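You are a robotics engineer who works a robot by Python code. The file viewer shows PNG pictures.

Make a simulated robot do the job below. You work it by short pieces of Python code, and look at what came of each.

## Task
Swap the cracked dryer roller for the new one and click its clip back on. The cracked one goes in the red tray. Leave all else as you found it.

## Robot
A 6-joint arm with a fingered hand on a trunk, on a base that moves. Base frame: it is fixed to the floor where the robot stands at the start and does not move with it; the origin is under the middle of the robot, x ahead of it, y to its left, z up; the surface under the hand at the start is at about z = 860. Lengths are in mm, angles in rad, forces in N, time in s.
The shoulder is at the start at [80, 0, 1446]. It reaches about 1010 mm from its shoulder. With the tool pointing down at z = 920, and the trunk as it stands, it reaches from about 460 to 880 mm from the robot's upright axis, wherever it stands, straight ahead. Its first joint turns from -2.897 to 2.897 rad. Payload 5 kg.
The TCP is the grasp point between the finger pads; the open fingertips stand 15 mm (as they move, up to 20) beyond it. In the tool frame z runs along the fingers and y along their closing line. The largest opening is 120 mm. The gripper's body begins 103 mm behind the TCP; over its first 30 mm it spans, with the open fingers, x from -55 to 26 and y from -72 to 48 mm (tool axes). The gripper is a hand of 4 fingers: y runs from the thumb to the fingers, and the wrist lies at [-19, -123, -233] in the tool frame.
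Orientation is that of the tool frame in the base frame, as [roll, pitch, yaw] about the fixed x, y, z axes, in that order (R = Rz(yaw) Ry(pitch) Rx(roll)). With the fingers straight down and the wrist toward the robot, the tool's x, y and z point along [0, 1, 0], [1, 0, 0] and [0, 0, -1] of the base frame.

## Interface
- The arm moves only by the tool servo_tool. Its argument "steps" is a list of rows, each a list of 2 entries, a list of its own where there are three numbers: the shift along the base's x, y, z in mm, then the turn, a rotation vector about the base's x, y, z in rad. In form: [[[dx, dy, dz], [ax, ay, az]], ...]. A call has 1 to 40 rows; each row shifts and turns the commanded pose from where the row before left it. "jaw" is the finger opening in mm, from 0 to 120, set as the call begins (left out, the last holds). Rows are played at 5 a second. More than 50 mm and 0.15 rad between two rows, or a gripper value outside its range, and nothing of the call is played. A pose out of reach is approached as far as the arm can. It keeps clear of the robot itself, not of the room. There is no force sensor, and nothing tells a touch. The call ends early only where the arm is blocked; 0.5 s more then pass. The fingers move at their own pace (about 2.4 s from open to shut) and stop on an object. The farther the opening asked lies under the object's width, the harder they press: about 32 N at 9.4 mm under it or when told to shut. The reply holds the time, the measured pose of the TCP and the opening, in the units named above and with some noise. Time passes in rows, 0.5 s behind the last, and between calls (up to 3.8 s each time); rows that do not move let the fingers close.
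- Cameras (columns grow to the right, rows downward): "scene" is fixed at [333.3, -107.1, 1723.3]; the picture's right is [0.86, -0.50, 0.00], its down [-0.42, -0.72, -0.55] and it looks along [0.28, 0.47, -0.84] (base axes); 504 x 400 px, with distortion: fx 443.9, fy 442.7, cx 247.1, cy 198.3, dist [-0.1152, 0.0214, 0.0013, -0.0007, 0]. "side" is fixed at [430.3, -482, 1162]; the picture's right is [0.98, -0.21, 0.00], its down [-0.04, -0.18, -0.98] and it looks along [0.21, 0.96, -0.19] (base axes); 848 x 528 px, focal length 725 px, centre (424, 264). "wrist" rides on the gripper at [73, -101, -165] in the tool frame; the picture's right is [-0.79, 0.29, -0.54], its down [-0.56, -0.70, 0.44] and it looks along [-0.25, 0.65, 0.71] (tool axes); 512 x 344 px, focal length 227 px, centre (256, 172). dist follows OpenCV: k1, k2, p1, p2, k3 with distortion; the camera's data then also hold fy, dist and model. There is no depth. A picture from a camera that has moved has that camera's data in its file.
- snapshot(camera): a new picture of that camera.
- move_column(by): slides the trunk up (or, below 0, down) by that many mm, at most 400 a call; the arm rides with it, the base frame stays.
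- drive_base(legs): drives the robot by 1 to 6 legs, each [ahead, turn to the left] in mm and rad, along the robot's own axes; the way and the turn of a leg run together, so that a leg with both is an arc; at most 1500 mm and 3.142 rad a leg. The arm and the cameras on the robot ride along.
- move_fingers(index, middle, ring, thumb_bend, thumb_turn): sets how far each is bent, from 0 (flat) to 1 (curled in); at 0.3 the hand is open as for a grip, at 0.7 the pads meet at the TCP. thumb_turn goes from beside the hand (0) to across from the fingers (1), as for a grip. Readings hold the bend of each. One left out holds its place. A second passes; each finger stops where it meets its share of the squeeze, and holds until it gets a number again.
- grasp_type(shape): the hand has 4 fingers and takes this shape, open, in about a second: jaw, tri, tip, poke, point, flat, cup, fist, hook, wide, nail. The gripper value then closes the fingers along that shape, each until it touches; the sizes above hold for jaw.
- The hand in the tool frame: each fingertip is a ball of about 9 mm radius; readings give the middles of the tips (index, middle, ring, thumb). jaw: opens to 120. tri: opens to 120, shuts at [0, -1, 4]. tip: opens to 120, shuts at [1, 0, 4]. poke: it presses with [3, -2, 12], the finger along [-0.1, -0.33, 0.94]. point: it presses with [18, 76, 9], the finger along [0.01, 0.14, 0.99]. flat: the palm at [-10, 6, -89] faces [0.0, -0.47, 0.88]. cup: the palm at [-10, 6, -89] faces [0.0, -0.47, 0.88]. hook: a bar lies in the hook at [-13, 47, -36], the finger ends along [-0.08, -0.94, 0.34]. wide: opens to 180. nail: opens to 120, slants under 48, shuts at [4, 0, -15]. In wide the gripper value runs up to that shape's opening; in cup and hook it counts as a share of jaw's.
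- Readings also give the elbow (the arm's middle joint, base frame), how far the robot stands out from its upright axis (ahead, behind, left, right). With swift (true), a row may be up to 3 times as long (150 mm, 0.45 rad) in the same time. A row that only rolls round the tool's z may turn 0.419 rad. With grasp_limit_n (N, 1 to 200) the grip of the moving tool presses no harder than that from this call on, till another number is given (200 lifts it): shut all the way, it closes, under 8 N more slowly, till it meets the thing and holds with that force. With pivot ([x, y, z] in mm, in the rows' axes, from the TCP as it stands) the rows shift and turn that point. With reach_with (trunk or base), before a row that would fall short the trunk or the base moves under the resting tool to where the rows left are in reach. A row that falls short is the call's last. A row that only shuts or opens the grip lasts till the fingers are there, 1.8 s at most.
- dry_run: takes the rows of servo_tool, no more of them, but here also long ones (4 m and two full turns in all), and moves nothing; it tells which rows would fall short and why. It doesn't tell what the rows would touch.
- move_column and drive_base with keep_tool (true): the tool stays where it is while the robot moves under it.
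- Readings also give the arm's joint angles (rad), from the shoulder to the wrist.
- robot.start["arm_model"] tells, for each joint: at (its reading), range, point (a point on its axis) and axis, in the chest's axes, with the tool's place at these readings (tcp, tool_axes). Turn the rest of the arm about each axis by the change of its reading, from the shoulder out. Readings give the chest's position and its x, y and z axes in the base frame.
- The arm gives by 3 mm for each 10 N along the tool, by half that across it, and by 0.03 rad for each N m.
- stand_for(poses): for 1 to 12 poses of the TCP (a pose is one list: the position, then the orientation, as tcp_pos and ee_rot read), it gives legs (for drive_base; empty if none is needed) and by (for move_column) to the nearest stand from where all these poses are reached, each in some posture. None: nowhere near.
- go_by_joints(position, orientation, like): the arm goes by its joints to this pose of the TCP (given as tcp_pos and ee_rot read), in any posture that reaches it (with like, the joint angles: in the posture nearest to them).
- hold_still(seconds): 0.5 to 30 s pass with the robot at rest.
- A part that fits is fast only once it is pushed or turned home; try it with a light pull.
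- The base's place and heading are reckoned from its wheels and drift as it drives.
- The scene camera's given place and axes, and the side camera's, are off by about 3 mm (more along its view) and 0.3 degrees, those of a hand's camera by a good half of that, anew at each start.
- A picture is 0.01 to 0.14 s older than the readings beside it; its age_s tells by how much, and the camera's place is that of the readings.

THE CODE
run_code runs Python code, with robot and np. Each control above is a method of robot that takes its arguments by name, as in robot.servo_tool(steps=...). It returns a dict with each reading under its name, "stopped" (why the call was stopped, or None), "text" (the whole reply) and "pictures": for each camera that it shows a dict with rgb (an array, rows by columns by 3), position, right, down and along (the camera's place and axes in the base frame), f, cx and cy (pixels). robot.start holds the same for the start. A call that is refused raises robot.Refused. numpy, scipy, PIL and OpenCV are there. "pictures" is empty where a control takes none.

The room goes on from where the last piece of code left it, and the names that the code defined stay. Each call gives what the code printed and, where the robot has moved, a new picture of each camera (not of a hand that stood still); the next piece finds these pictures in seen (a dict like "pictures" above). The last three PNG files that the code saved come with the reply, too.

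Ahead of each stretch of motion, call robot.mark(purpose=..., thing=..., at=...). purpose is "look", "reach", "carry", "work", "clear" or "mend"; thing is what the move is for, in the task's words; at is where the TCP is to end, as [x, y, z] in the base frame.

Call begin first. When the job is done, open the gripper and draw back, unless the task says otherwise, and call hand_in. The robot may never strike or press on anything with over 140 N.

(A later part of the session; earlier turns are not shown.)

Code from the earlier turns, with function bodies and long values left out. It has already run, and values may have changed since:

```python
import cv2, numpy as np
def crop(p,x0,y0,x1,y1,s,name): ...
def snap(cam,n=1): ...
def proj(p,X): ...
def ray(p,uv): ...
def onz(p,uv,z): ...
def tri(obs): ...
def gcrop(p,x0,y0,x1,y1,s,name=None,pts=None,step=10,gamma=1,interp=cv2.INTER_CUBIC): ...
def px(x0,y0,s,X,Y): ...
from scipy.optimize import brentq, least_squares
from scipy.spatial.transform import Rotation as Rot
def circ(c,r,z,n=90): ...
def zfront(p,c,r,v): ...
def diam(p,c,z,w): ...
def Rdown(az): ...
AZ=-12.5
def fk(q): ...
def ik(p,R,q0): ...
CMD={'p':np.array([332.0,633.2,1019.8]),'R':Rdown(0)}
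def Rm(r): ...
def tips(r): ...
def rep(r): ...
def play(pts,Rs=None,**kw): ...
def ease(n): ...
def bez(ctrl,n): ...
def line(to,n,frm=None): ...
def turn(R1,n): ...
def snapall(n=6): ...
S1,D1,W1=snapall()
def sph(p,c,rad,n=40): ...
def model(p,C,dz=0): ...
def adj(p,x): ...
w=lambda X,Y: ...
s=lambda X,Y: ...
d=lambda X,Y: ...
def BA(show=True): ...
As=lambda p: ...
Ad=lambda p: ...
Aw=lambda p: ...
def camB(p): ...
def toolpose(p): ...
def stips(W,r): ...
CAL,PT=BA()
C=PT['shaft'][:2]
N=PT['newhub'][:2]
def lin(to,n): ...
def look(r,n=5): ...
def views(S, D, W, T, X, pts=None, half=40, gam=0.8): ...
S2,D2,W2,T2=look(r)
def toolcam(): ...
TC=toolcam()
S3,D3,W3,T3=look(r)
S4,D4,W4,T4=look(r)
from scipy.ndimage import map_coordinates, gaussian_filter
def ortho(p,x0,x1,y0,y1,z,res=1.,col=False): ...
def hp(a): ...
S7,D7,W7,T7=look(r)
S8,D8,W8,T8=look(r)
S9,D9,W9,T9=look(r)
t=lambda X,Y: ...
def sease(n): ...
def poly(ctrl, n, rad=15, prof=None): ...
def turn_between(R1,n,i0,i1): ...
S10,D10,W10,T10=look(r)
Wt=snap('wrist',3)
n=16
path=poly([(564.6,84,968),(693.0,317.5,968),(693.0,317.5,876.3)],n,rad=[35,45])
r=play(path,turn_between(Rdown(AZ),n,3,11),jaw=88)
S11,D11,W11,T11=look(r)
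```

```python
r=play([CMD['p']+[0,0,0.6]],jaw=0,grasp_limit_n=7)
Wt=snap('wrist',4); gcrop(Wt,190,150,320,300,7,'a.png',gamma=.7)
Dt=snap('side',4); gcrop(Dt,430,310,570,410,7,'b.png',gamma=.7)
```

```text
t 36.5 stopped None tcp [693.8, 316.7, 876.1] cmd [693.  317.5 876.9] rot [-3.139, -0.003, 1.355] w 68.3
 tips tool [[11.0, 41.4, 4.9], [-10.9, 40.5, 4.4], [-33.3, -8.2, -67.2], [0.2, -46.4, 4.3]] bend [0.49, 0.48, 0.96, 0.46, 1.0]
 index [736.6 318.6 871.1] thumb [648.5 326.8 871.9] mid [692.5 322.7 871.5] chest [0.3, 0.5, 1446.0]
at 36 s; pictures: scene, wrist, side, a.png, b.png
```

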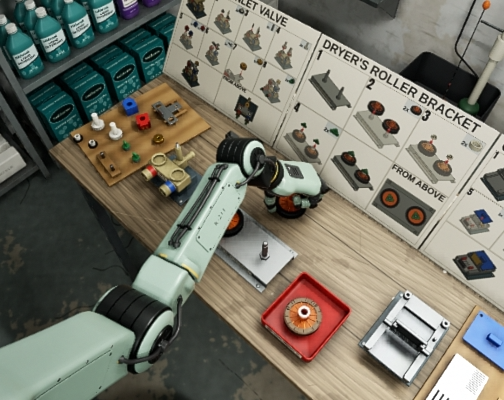

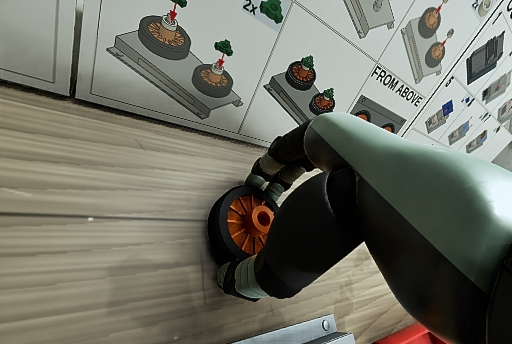

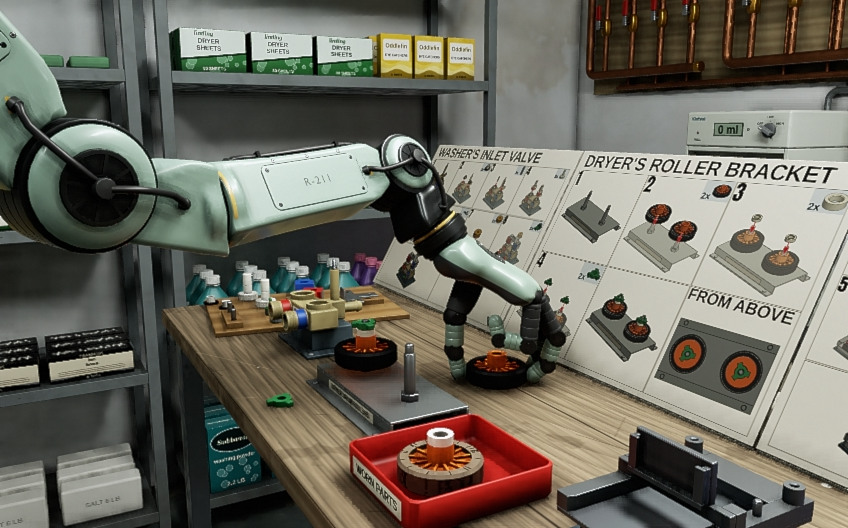

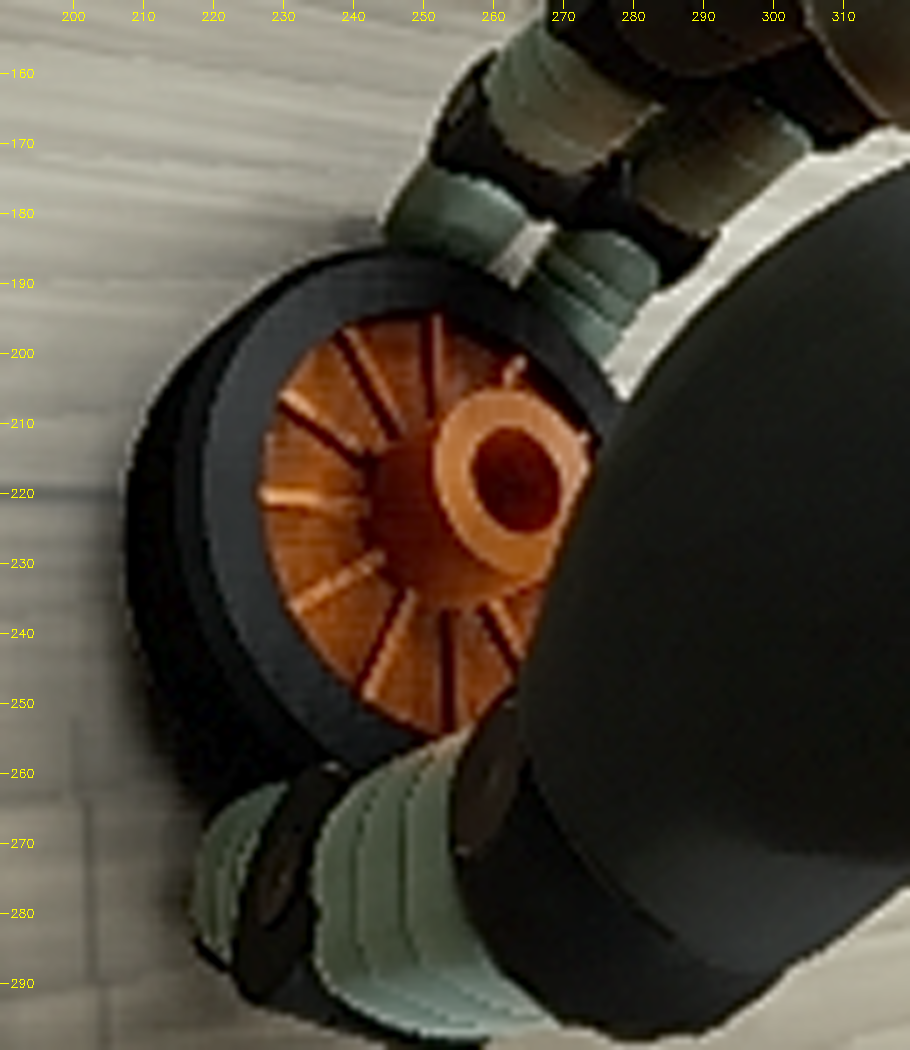

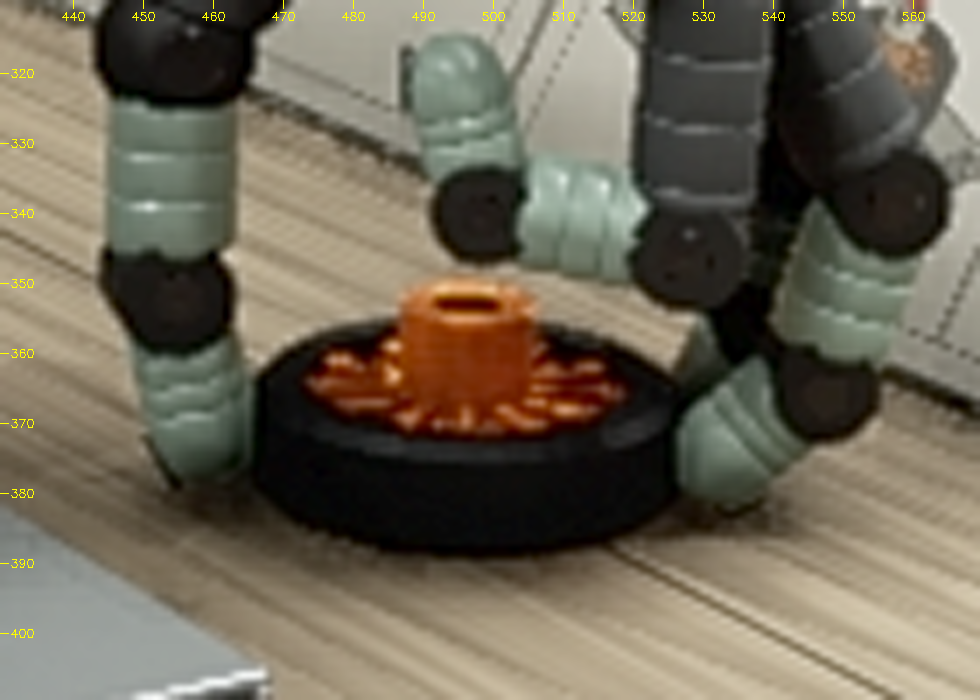

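```python
robot.mark(purpose='carry',thing='new roller',at=[569.8,230.9,904.5])
path=poly([(693,317.5,985),(569.8,231,985),(569.8,231,963)],15,rad=[55,20])
r=play(path)
S12,D12,W12,T12=look(r); r12=r
gcrop(Ad(D12),335,275,485,405,7,'a.png',pts=proj(Ad(D12),np.vstack([circ(C,37,906.5+57.5,40),circ(C,11.5,922+57.5,20)])),gamma=.7)
gcrop(Aw(W12),190,150,320,300,7,'b.png',gamma=.7)
gcrop(As(S12),225,200,305,280,12,'c.png',pts=proj(As(S12),np.vstack([circ(C,37,906.5+57.5,40),circ(C,37,890+57.5,40)])),gamma=.7)
```

```text
t 40.0 stopped None tcp [569.0, 231.5, 962.3] cmd [569.8 231.  963. ] rot [3.141, 0.001, 1.354] w 67.9
 tips tool [[11.0, 41.4, 4.9], [-10.9, 40.5, 4.4], [-33.1, -5.4, -77.2], [0.2, -46.4, 4.3]] bend [0.49, 0.49, 1.0, 0.46, 1.0]
 index [611.8 233.3 957.4] thumb [523.7 241.7 958. ] mid [567.8 237.5 957.7] chest [0.4, 0.4, 1446.0]
settled tcp [571.7 230.4 961.5] [ 3.1382e+00 -8.0000e-04  1.3524e+00] index [614.5 232.2 956.8] thumb [526.4 240.6 957.1]
at 40 s; pictures: scene, wrist, side, a.png, b.png, c.png
```

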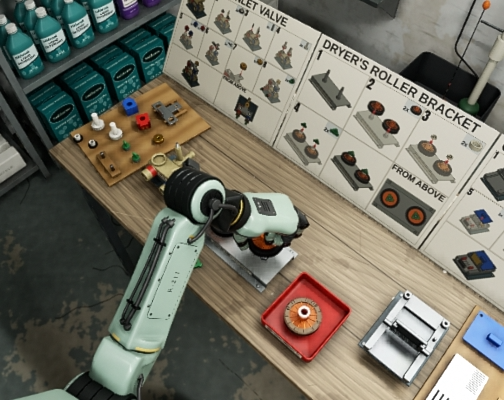

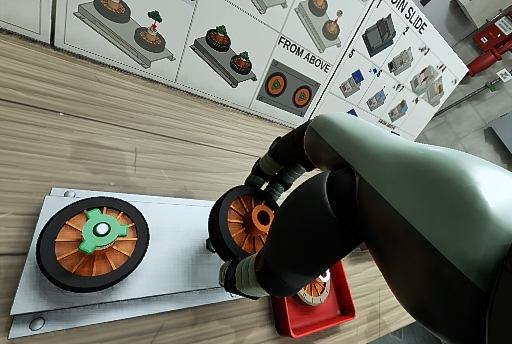

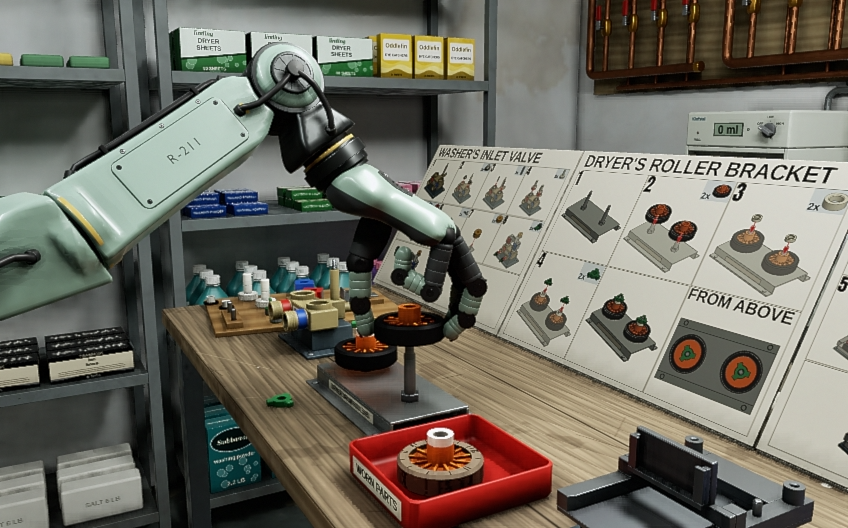

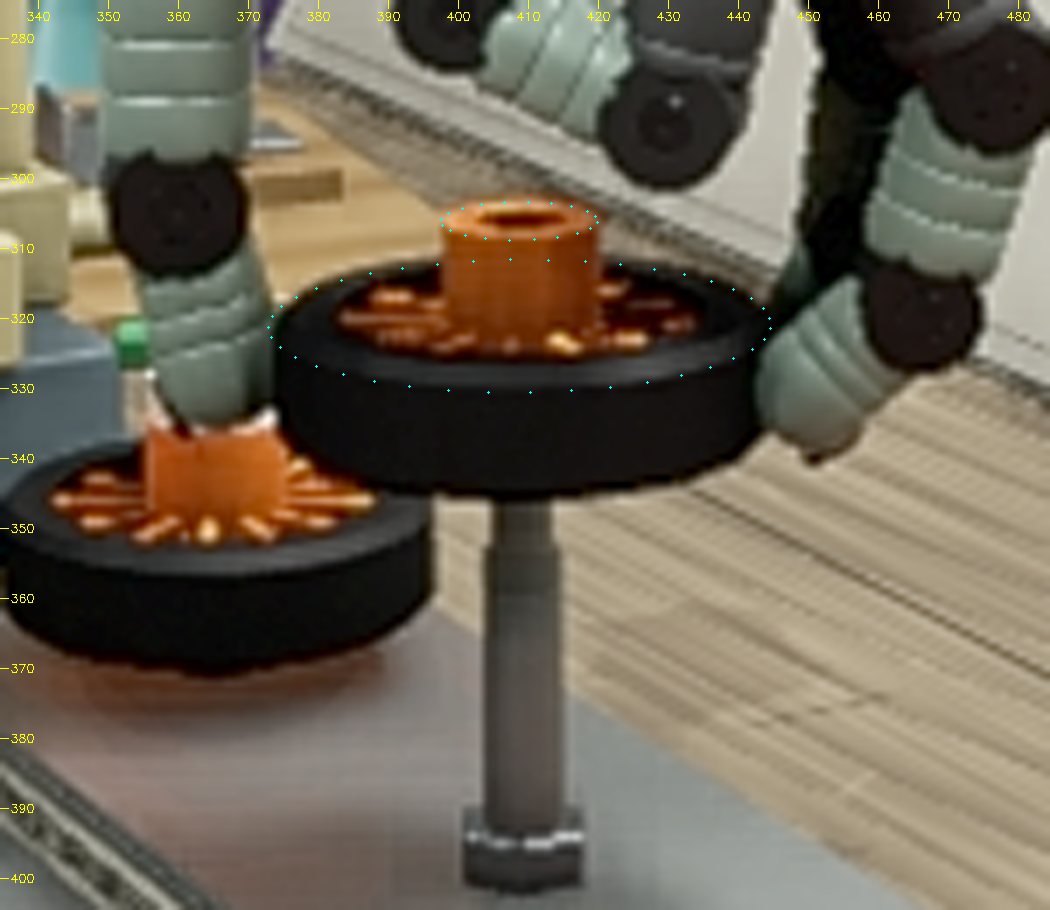

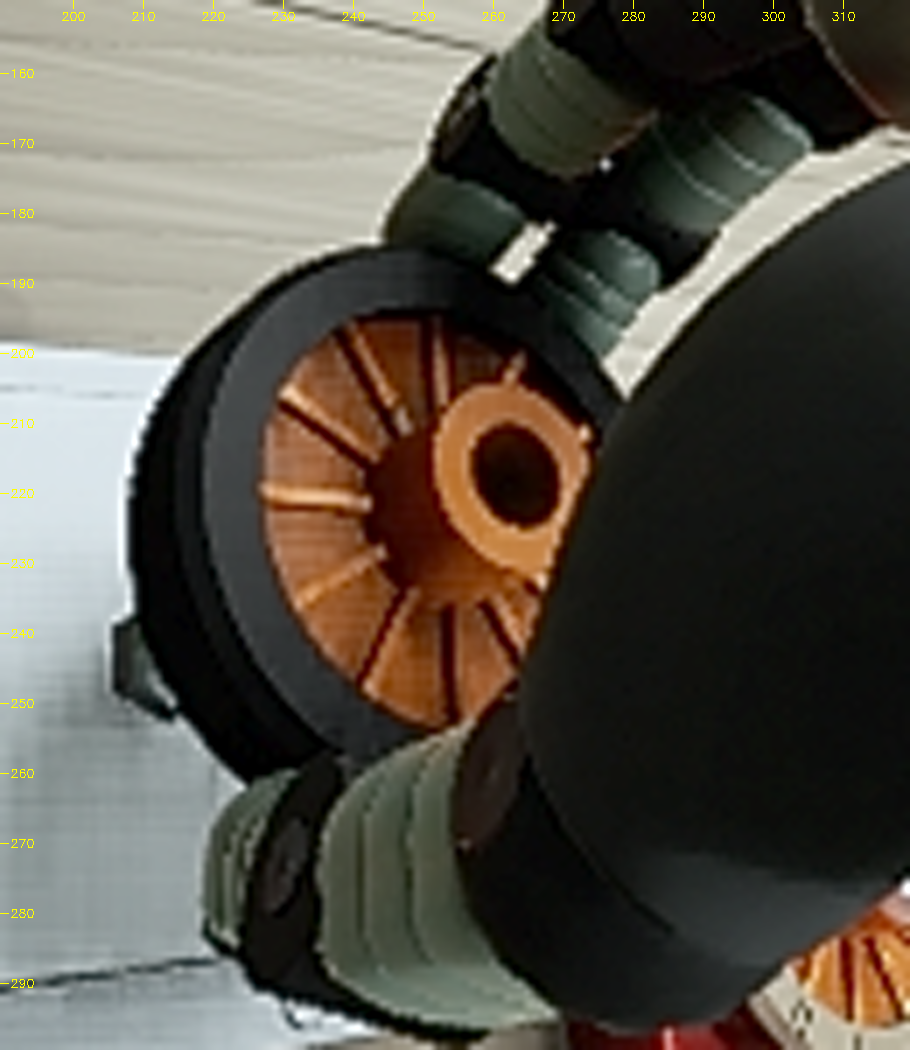

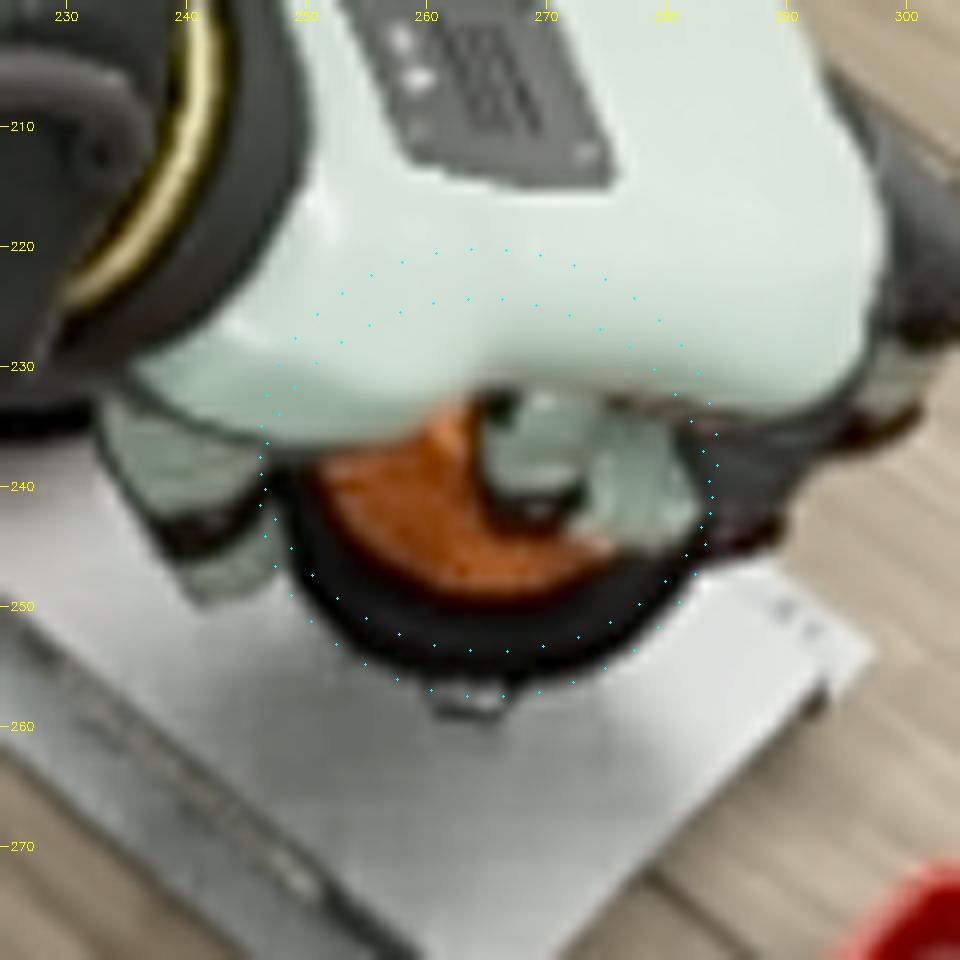

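```python
from scipy.optimize import minimize
REF=Aw(W1)
LM=[(PT['shaft2']-[0,0,1],14),(PT['pNL'],9),(PT['pFL'],9),(PT['fNL'],9),(PT['fFL'],9),(PT['rNL'],9),(PT['rNR'],9),(PT['fNR'],9),(PT['fFR'],8),(onz(REF,(112.5,183.8),858),9),(onz(REF,(63.5,116.3),858),12)]
def patch(p,X,h,dx=(0,0),g=None):
    xs=np.linspace(-h,h,25); Xg,Yg=np.meshgrid(xs,xs)
    uv=proj(p,np.stack([X[0]+Xg.ravel(),X[1]+Yg.ravel(),np.full(Xg.size,X[2])],1))+dx
    a=map_coordinates(g,[uv[:,1],uv[:,0]],order=1,mode='nearest'); a=a-a.mean(); return a/(np.linalg.norm(a)+1e-6)
def gray(p): return gaussian_filter(p['f32'].mean(2),.6)
gREF=gray(REF)
def refine(W,verbose=True):
    p=Aw(W); g=gray(p); obs=[]
    for X,h in LM:
        u=proj(p,X)[0]
        if not(6<u[0]<505 and 6<u[1]<338): continue
        a=patch(REF,X,h,g=gREF)
        best=max(((a@patch(p,X,h,(i,j),g),i,j) for i in range(-5,6) for j in range(-5,6)))
        o=minimize(lambda d:-a@patch(p,X,h,d,g),best[1:],method='Nelder-Mead',options={'xatol':.01,'initial_simplex':np.array(best[1:])+np.array([[0,0],[.5,0],[0,.5]])})
        if -o.fun>.85:
            # landmark position as the reference picture sees it
            obs.append((X,u+o.x,-o.fun))
    def mk(x):
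        q=dict(p); q['position']=p['position']+x[:3]; B=Rot.from_rotvec(x[3:]).as_matrix()@camB(p); q['right'],q['down'],q['along']=B.T; return q
    def f(x):
        q=mk(x); return np.r_[x[:3]/1.2,x[3:]/.002,np.ravel([(proj(q,X)[0]-u)/.25 for X,u,c in obs])]
    o=least_squares(f,np.zeros(6),loss='soft_l1',x_scale=[1,1,1,.003,.003,.003]); q=mk(o.x)
    B=camB(q)@camB(TC).T; tcp=q['position']-B@TC['position']
    if verbose: print('n',len(obs),'dx',o.x.round(4),'res',np.abs(o.fun[6:]*.25).mean().round(2),'tcp',tcp.round(1),Rot.from_matrix(B).as_euler('xyz').round(4))
    return q
def edgefit(p,c,rad,z,fn,sign,angs=None,search=4,free_r=True):
    # fit a level circle at height z to edges of image fn(rgb)
    g=gaussian_filter(fn(p['f32']),.5); c=np.array(c[:2],float)
    angs=np.radians(np.arange(0,360,4) if angs is None else angs)
    for it in range(3):
        P=[]
        for a in angs:
            rs=rad+np.arange(-search,search+.01,.1); X=np.stack([c[0]+rs*np.cos(a),c[1]+rs*np.sin(a),np.full(len(rs),z)],1)
            uv=proj(p,X); v=map_coordinates(g,[uv[:,1],uv[:,0]],order=3); dv=sign*np.gradient(v); k=np.argmax(dv)
            if 0<k<len(rs)-1: P.append((X[k,0],X[k,1],dv[k]))
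        P=np.array(P); P=P[P[:,2]>.35*np.median(P[:,2])]
        o=least_squares(lambda x:np.hypot(P[:,0]-x[0],P[:,1]-x[1])-(x[2] if free_r else rad),[c[0],c[1],rad],loss='cauchy',f_scale=.25)
        c=o.x[:2]; rad=o.x[2] if free_r else rad; search=max(1.5,search*.6)
    return c.round(2),round(rad,2),round(float(np.median(np.abs(o.fun))),2),len(P)
red=lambda im:im[...,0]-im[...,2]; lum=lambda im:im.mean(2)
for W in (W2,W3,W4,W7,W8,W9): refine(W)
q12=refine(W12); q9=refine(W9,False); q4=refine(W4,False); q2=refine(W2,False)
print('shaft top W2',onz(q2,(252.6,221.3),938),'W4',onz(q4,(250.3,220.6),938.5))
for z in (978.5,979.5,980.5):
    print(z,'bore',edgefit(q12,C,6,z,lum,1,search=3),'hub',edgefit(q12,C,11.5,z,lum,-1,angs=np.arange(-10,200,4),search=3))
```

```text
n 8 dx [5.2030e-01 1.8049e+00 4.0120e-01 1.0000e-04 9.0000e-04 2.0000e-04] res 0.1 tcp [567.4 231.5 939. ] [-3.1402 -0.0048  1.3513]
n 10 dx [ 3.0440e-01 -1.0531e+00 -1.4291e+00 -1.0000e-03  1.9000e-03 -3.0000e-04] res 0.08 tcp [565.4 230.9 939.9] [-3.1409 -0.0053  1.3504]
n 10 dx [ 7.6430e-01  8.9410e-01 -1.6459e+00  5.0000e-04  1.1000e-03 -1.4000e-03] res 0.07 tcp [566.3 231.6 945. ] [-3.1404 -0.0039  1.352 ]
n 4 dx [ 1.536e-01  9.345e-01 -1.198e-01  1.000e-04  8.000e-04 -6.000e-04] res 0.27 tcp [569.1 230.6 902.1] [ 3.1415 -0.      1.3524]
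n 4 dx [ 2.869e-01  8.037e-01 -1.182e-01  1.000e-04  6.000e-04 -5.000e-04] res 0.26 tcp [568.9 230.6 902.4] [ 3.1411e+00 -5.0000e-04  1.3522e+00]
n 6 dx [ 3.365e-01  2.088e-01 -5.921e-01 -1.000e-04  5.000e-04  2.000e-04] res 0.07 tcp [569.6 230.7 943.8] [ 3.1399e+00 -1.7000e-03  1.3518e+00]
n 7 dx [-1.045e+00 -2.783e-01  3.060e-01  5.000e-04  3.000e-04 -3.000e-04] res 0.04 tcp [570.5 230.2 961.8] [ 3.1386e+00 -1.2000e-03  1.3521e+00]
shaft top W2 [568.58073418 230.62418071 938.        ] W4 [569.94400799 230.18392324 938.5       ]
978.5 bore (array([569.6 , 229.58]), np.float64(6.6), 0.1, 90) hub (array([569.55, 229.59]), np.float64(11.7), 0.09, 51)
979.5 bore (array([569.05, 230.21]), np.float64(6.55), 0.1, 90) hub (array([568.97, 230.25]), np.float64(11.59), 0.1, 51)
980.5 bore (array([568.51, 230.84]), np.float64(6.51), 0.1, 90) hub (array([568.44, 230.86]), np.float64(11.53), 0.1, 51)
at 40 s; pictures: none, as the robot has not moved
```

```python
r=play(line((569.9,231.3,941),7))
Dt=snap('side',4); Wt=snap('wrist',4)
gcrop(Ad(Dt),335,285,485,405,7,'a.png',pts=proj(Ad(Dt),np.vstack([circ(C,37,906.5+35.7,40),circ(C,11.5,922+35.7,20)])),gamma=.7)
gcrop(Wt,190,150,320,300,7,'b.png',gamma=.7)
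```

```text
t 41.6 stopped None tcp [569.6, 229.9, 940.5] cmd [569.9 231.3 941. ] rot [3.141, 0.001, 1.354] w 66.1
 tips tool [[11.0, 41.4, 4.9], [-10.9, 40.5, 4.4], [-32.9, -5.0, -78.2], [0.1, -46.1, 3.1]] bend [0.48, 0.49, 1.0, 0.48, 1.0]
 index [612.4 231.7 935.6] thumb [524.6 239.9 937.4] mid [568.5 235.8 936.5] chest [0.5, 0.5, 1446.0]
at 42 s; pictures: scene, wrist, side, a.png, b.png
```

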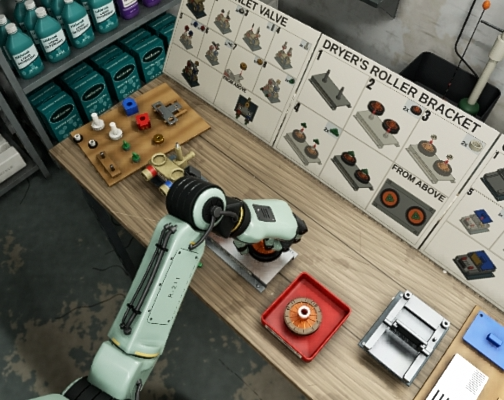

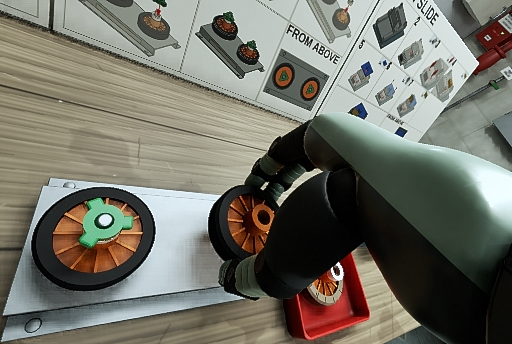

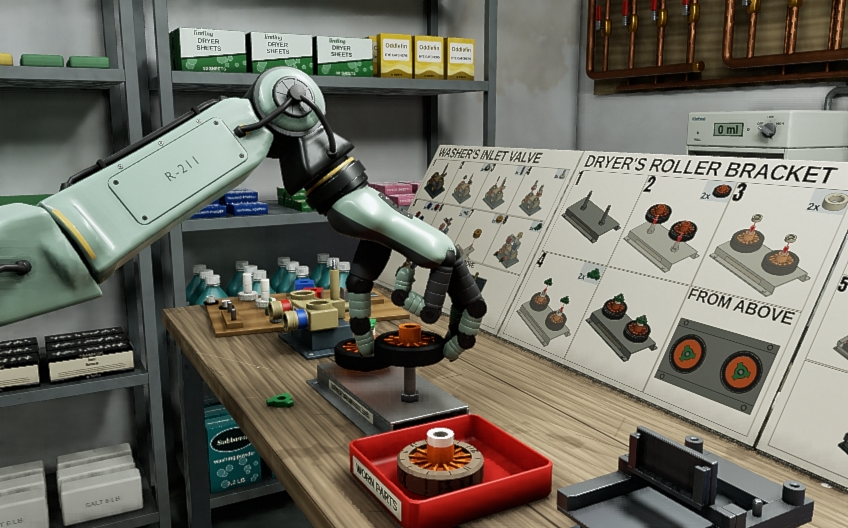

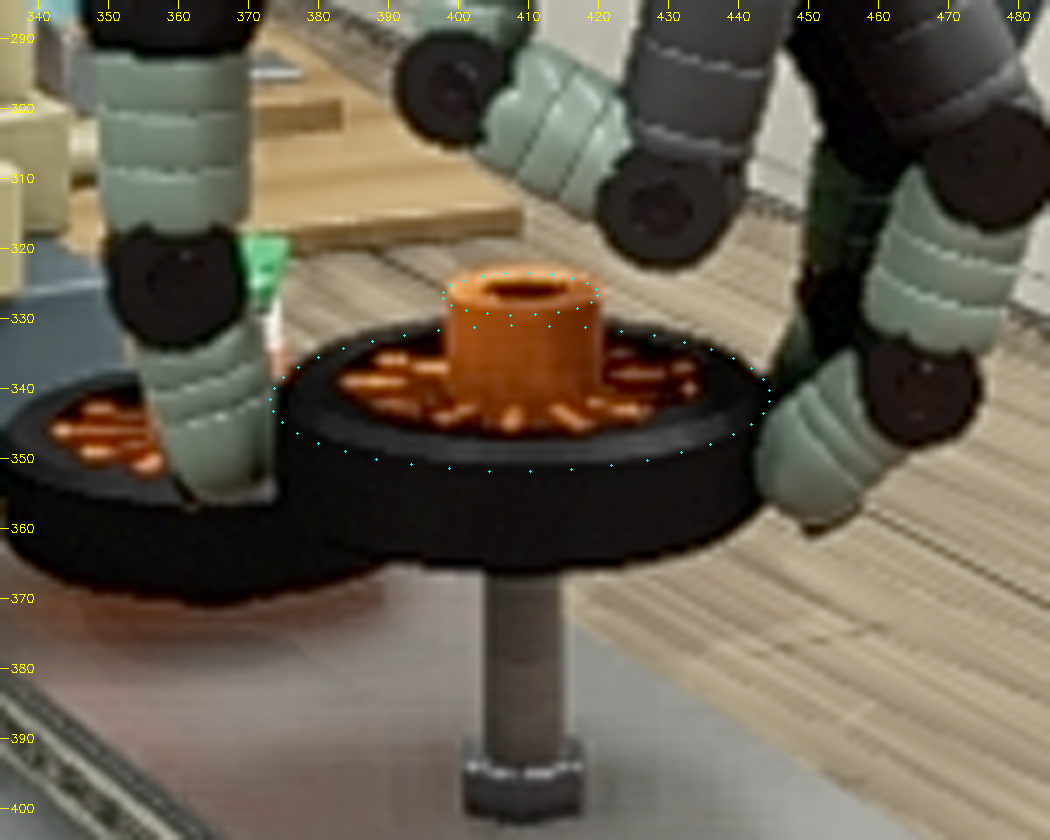

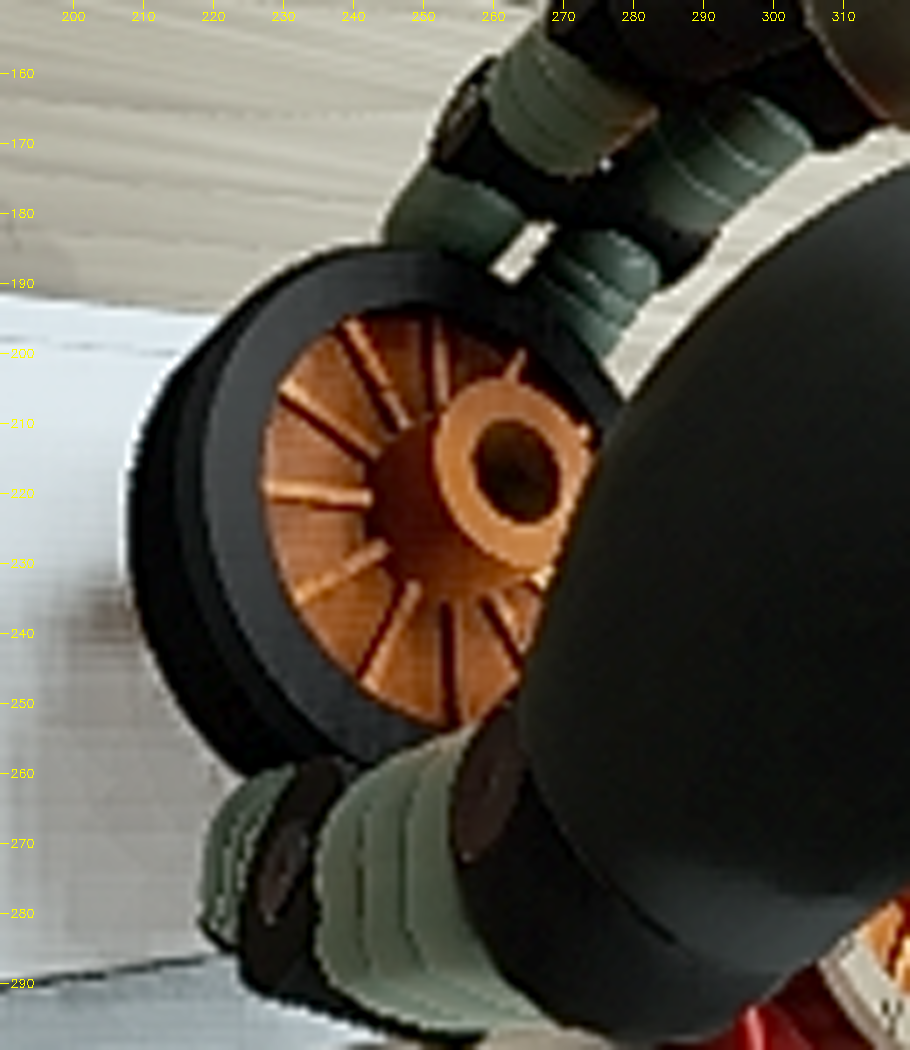

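```python
r=play(lin((569.7,231.3,903.0),8))
Dt=snap('side',4); Wt=snap('wrist',4)
gcrop(Ad(Dt),335,315,485,420,7,'a.png',pts=proj(Ad(Dt),np.vstack([circ(C,37,906.5,40),circ(C,11.5,922.1,20)])),gamma=.7)
gcrop(Wt,190,150,320,300,7,'b.png',gamma=.7)
X,e=tri([(As(S12),(304.2,311.3)),(Ad(D12),(440.0,433.5))]); print(X,e)
gcrop(S12,285,295,325,337,24,'c.png',step=5)
```

```text
t 43.5 stopped None tcp [570.3, 231.2, 903.8] cmd [569.7 231.3 903. ] rot [3.139, 0.0, 1.354] w 66.1
 tips tool [[11.0, 41.4, 4.9], [-10.9, 40.5, 4.4], [-32.9, -5.0, -78.2], [0.1, -46.1, 3.1]] bend [0.48, 0.49, 1.0, 0.48, 0.99]
 index [613.1 233.  899. ] thumb [525.3 241.2 900.6] mid [569.2 237.1 899.8] chest [0.1, 0.4, 1446.1]
[566.56412005  81.39633854 904.84265254] [array([-0.2,  0.1]), array([ 0.49, -0.09])]
at 44 s; pictures: scene, wrist, side, a.png, b.png, c.png
```

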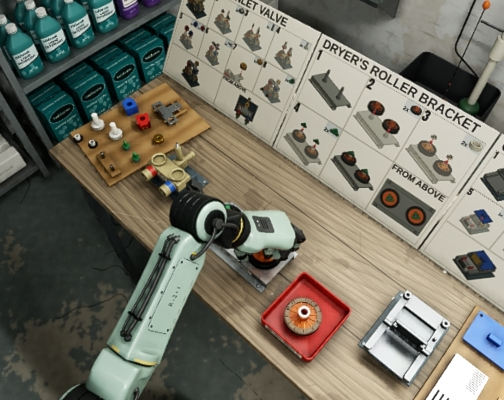

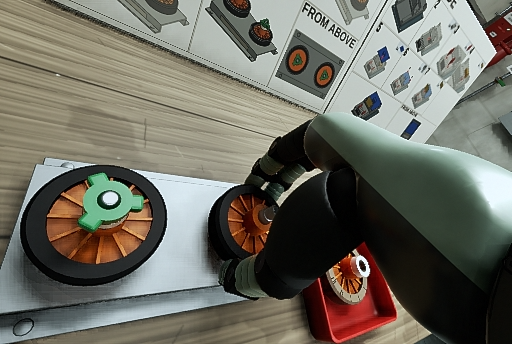

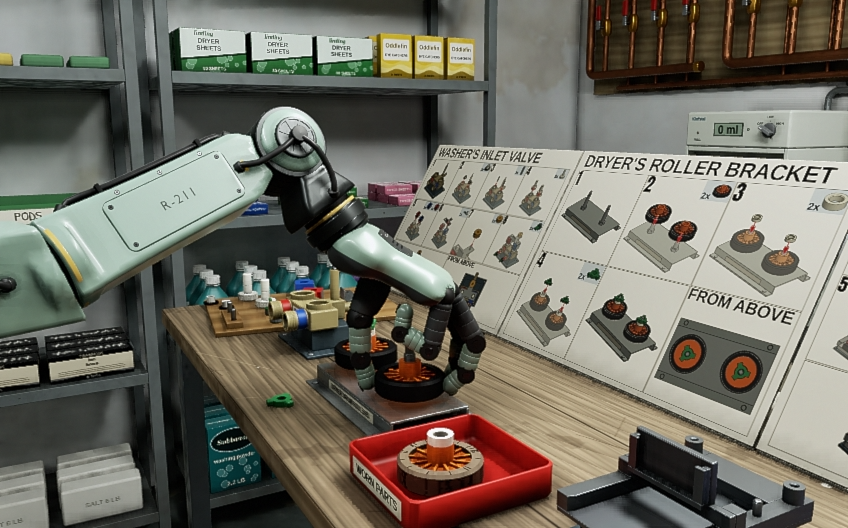

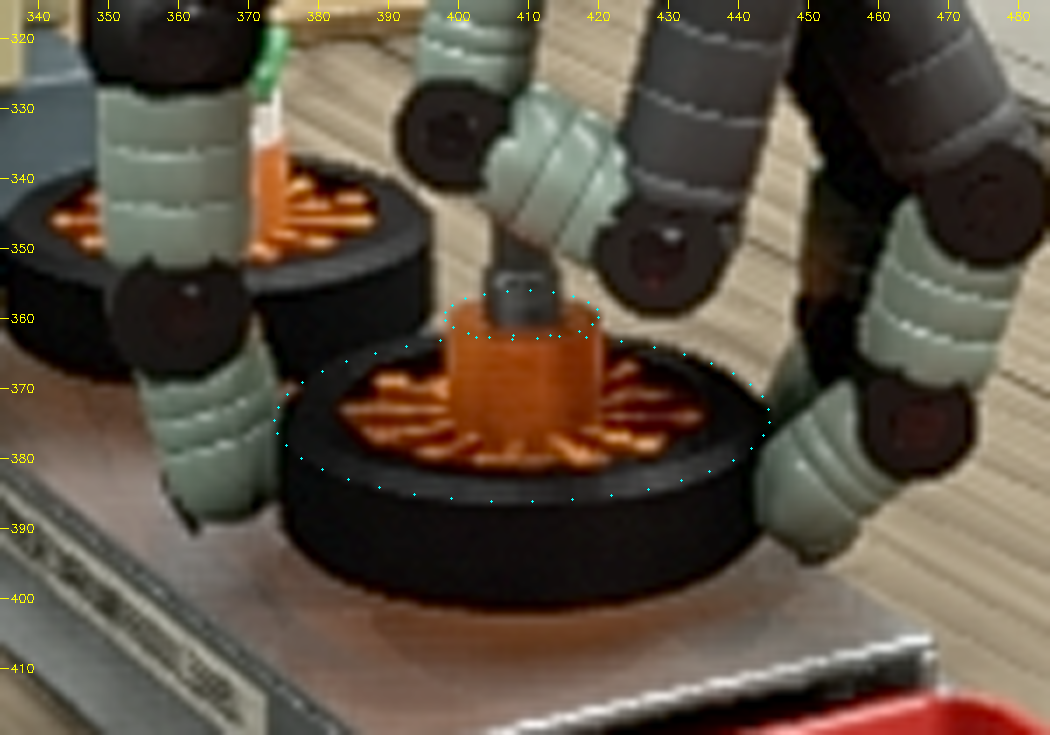

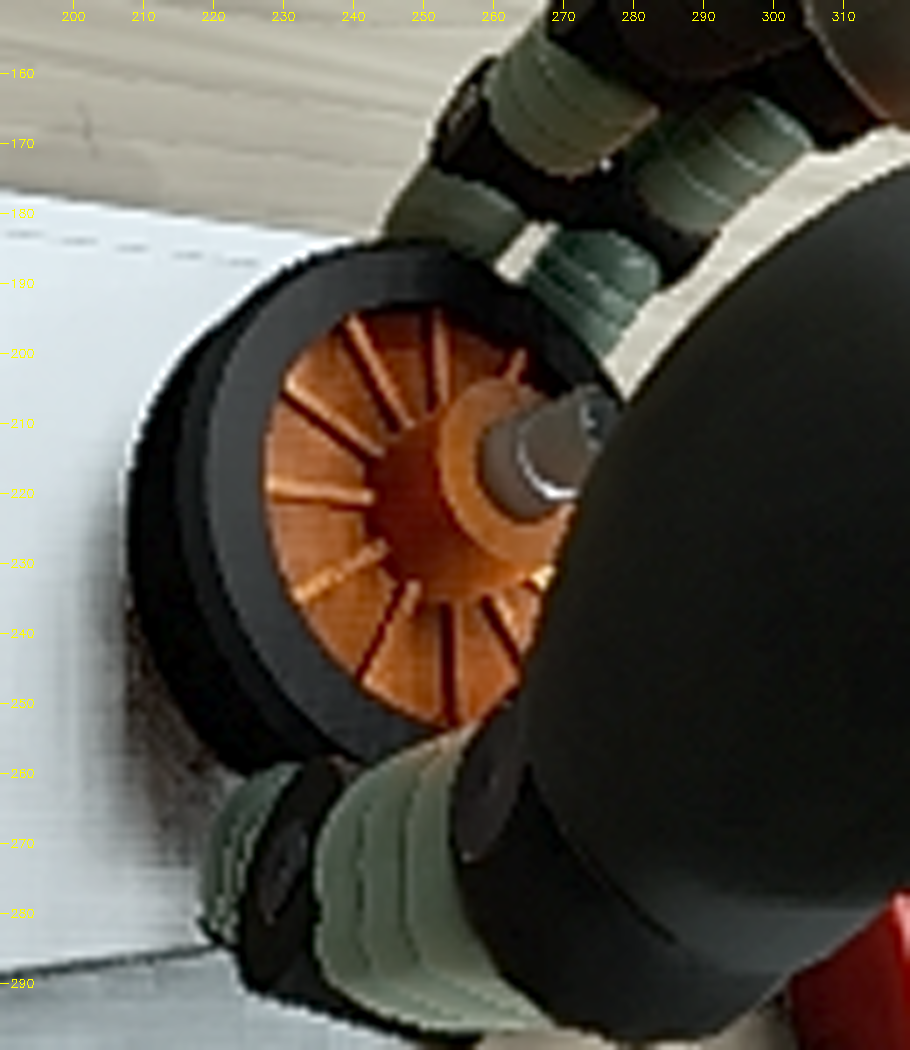

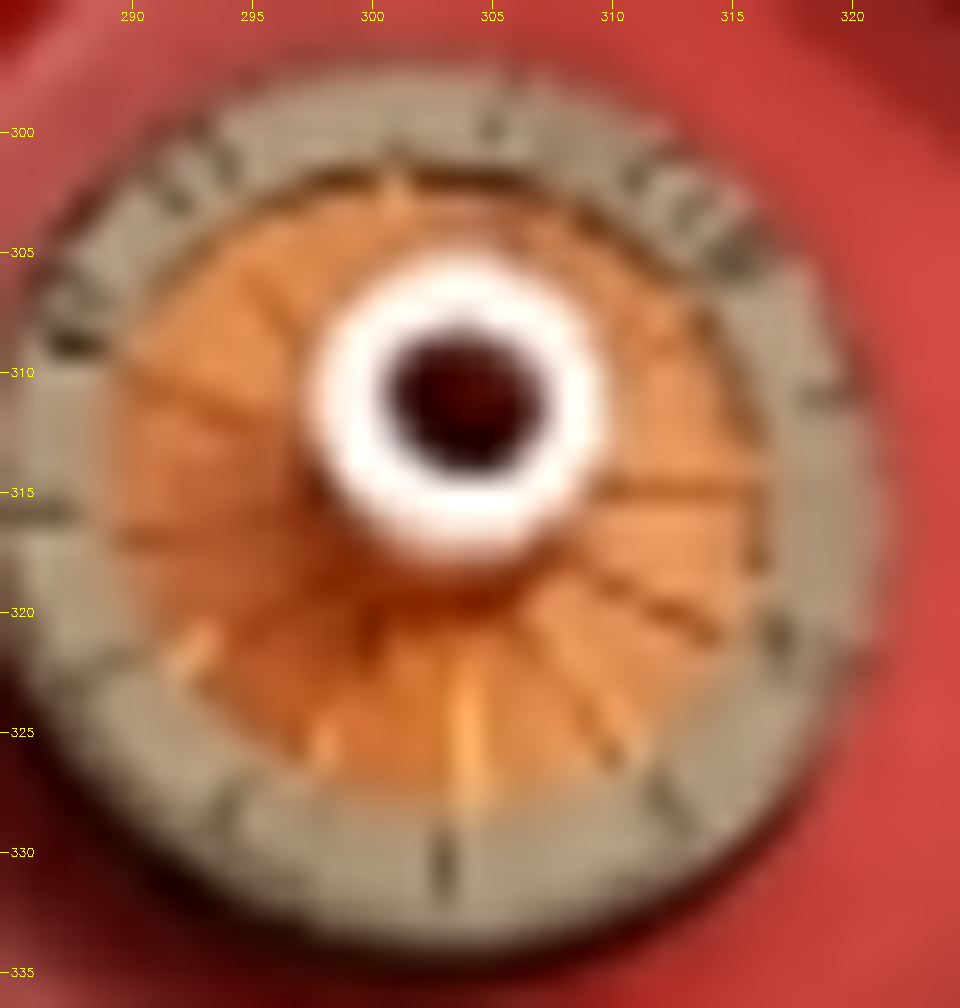

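```python
SP=tri([(As(S12),(303.9,311.2)),(Ad(D12),(440.0,433.5))])[0]; print(SP)
yh=Rdown(AZ)[:,1]; xh=Rdown(AZ)[:,0]
tgt=SP-2.0*yh; tgt[2]=907.0; tgt[1]+=0.5; print(tgt)
robot.mark(purpose='clear',thing='new roller',at=[569.7,231.3,945])
r=play([CMD['p']+[0,0,.5]]*2+[CMD['p']+[0,0,z] for z in (6,20,38)],jaw=84)
robot.mark(purpose='reach',thing='spacer',at=[float(v) for v in tgt])
path=poly([(569.7,231.3,972),(tgt[0],tgt[1],965),tgt],12,rad=[30,40])
r=play(path,jaw=34)
S13,D13,W13,T13=look(r); r13=r
views(S13,D13,W13,T13,SP-[0,0,4],np.vstack([circ(SP,11.5,SP[2],24),T13[[0,1,3]]]),half=48)
```

```text
[566.47804003  81.90409593 904.56994258]
[564.52544801  82.83697516 907.        ]
t 46.0 stopped None tcp [570.2, 232.1, 941.6] cmd [569.7 231.3 941. ] rot [3.141, 0.0, 1.354] w 83.9
 tips tool [[10.7, 50.4, 4.8], [-10.7, 51.0, 4.0], [-33.0, -7.7, -65.6], [0.1, -53.1, 2.5]] bend [0.42, 0.42, 0.95, 0.43, 0.99]
 index [621.7 231.7 936.8] thumb [518.4 243.6 939.1] mid [570.  237.7 937.9] chest [0.3, 0.5, 1446.0]
t 48.9 stopped None tcp [564.6, 82.3, 907.2] cmd [564.5  82.8 907. ] rot [3.141, 0.001, 1.354] w 34.3
 tips tool [[10.8, 26.1, 4.7], [-10.9, 26.1, 3.8], [-33.0, -7.7, -65.6], [0.0, -27.1, 2.6]] bend [0.59, 0.59, 0.95, 0.58, 1.0]
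 index [592.4  87.2 902.5] thumb [538.1  88.1 904.6] mid [565.3  87.7 903.5] chest [0.3, 0.3, 1446.0]
settled tcp [564.5  82.1 906. ] [ 3.1403e+00 -1.0000e-03  1.3540e+00] index [592.3  87.  901.3] thumb [538.   87.9 903.4]
at 49 s; pictures: scene, wrist, side, a.png, b.png, c.png
```

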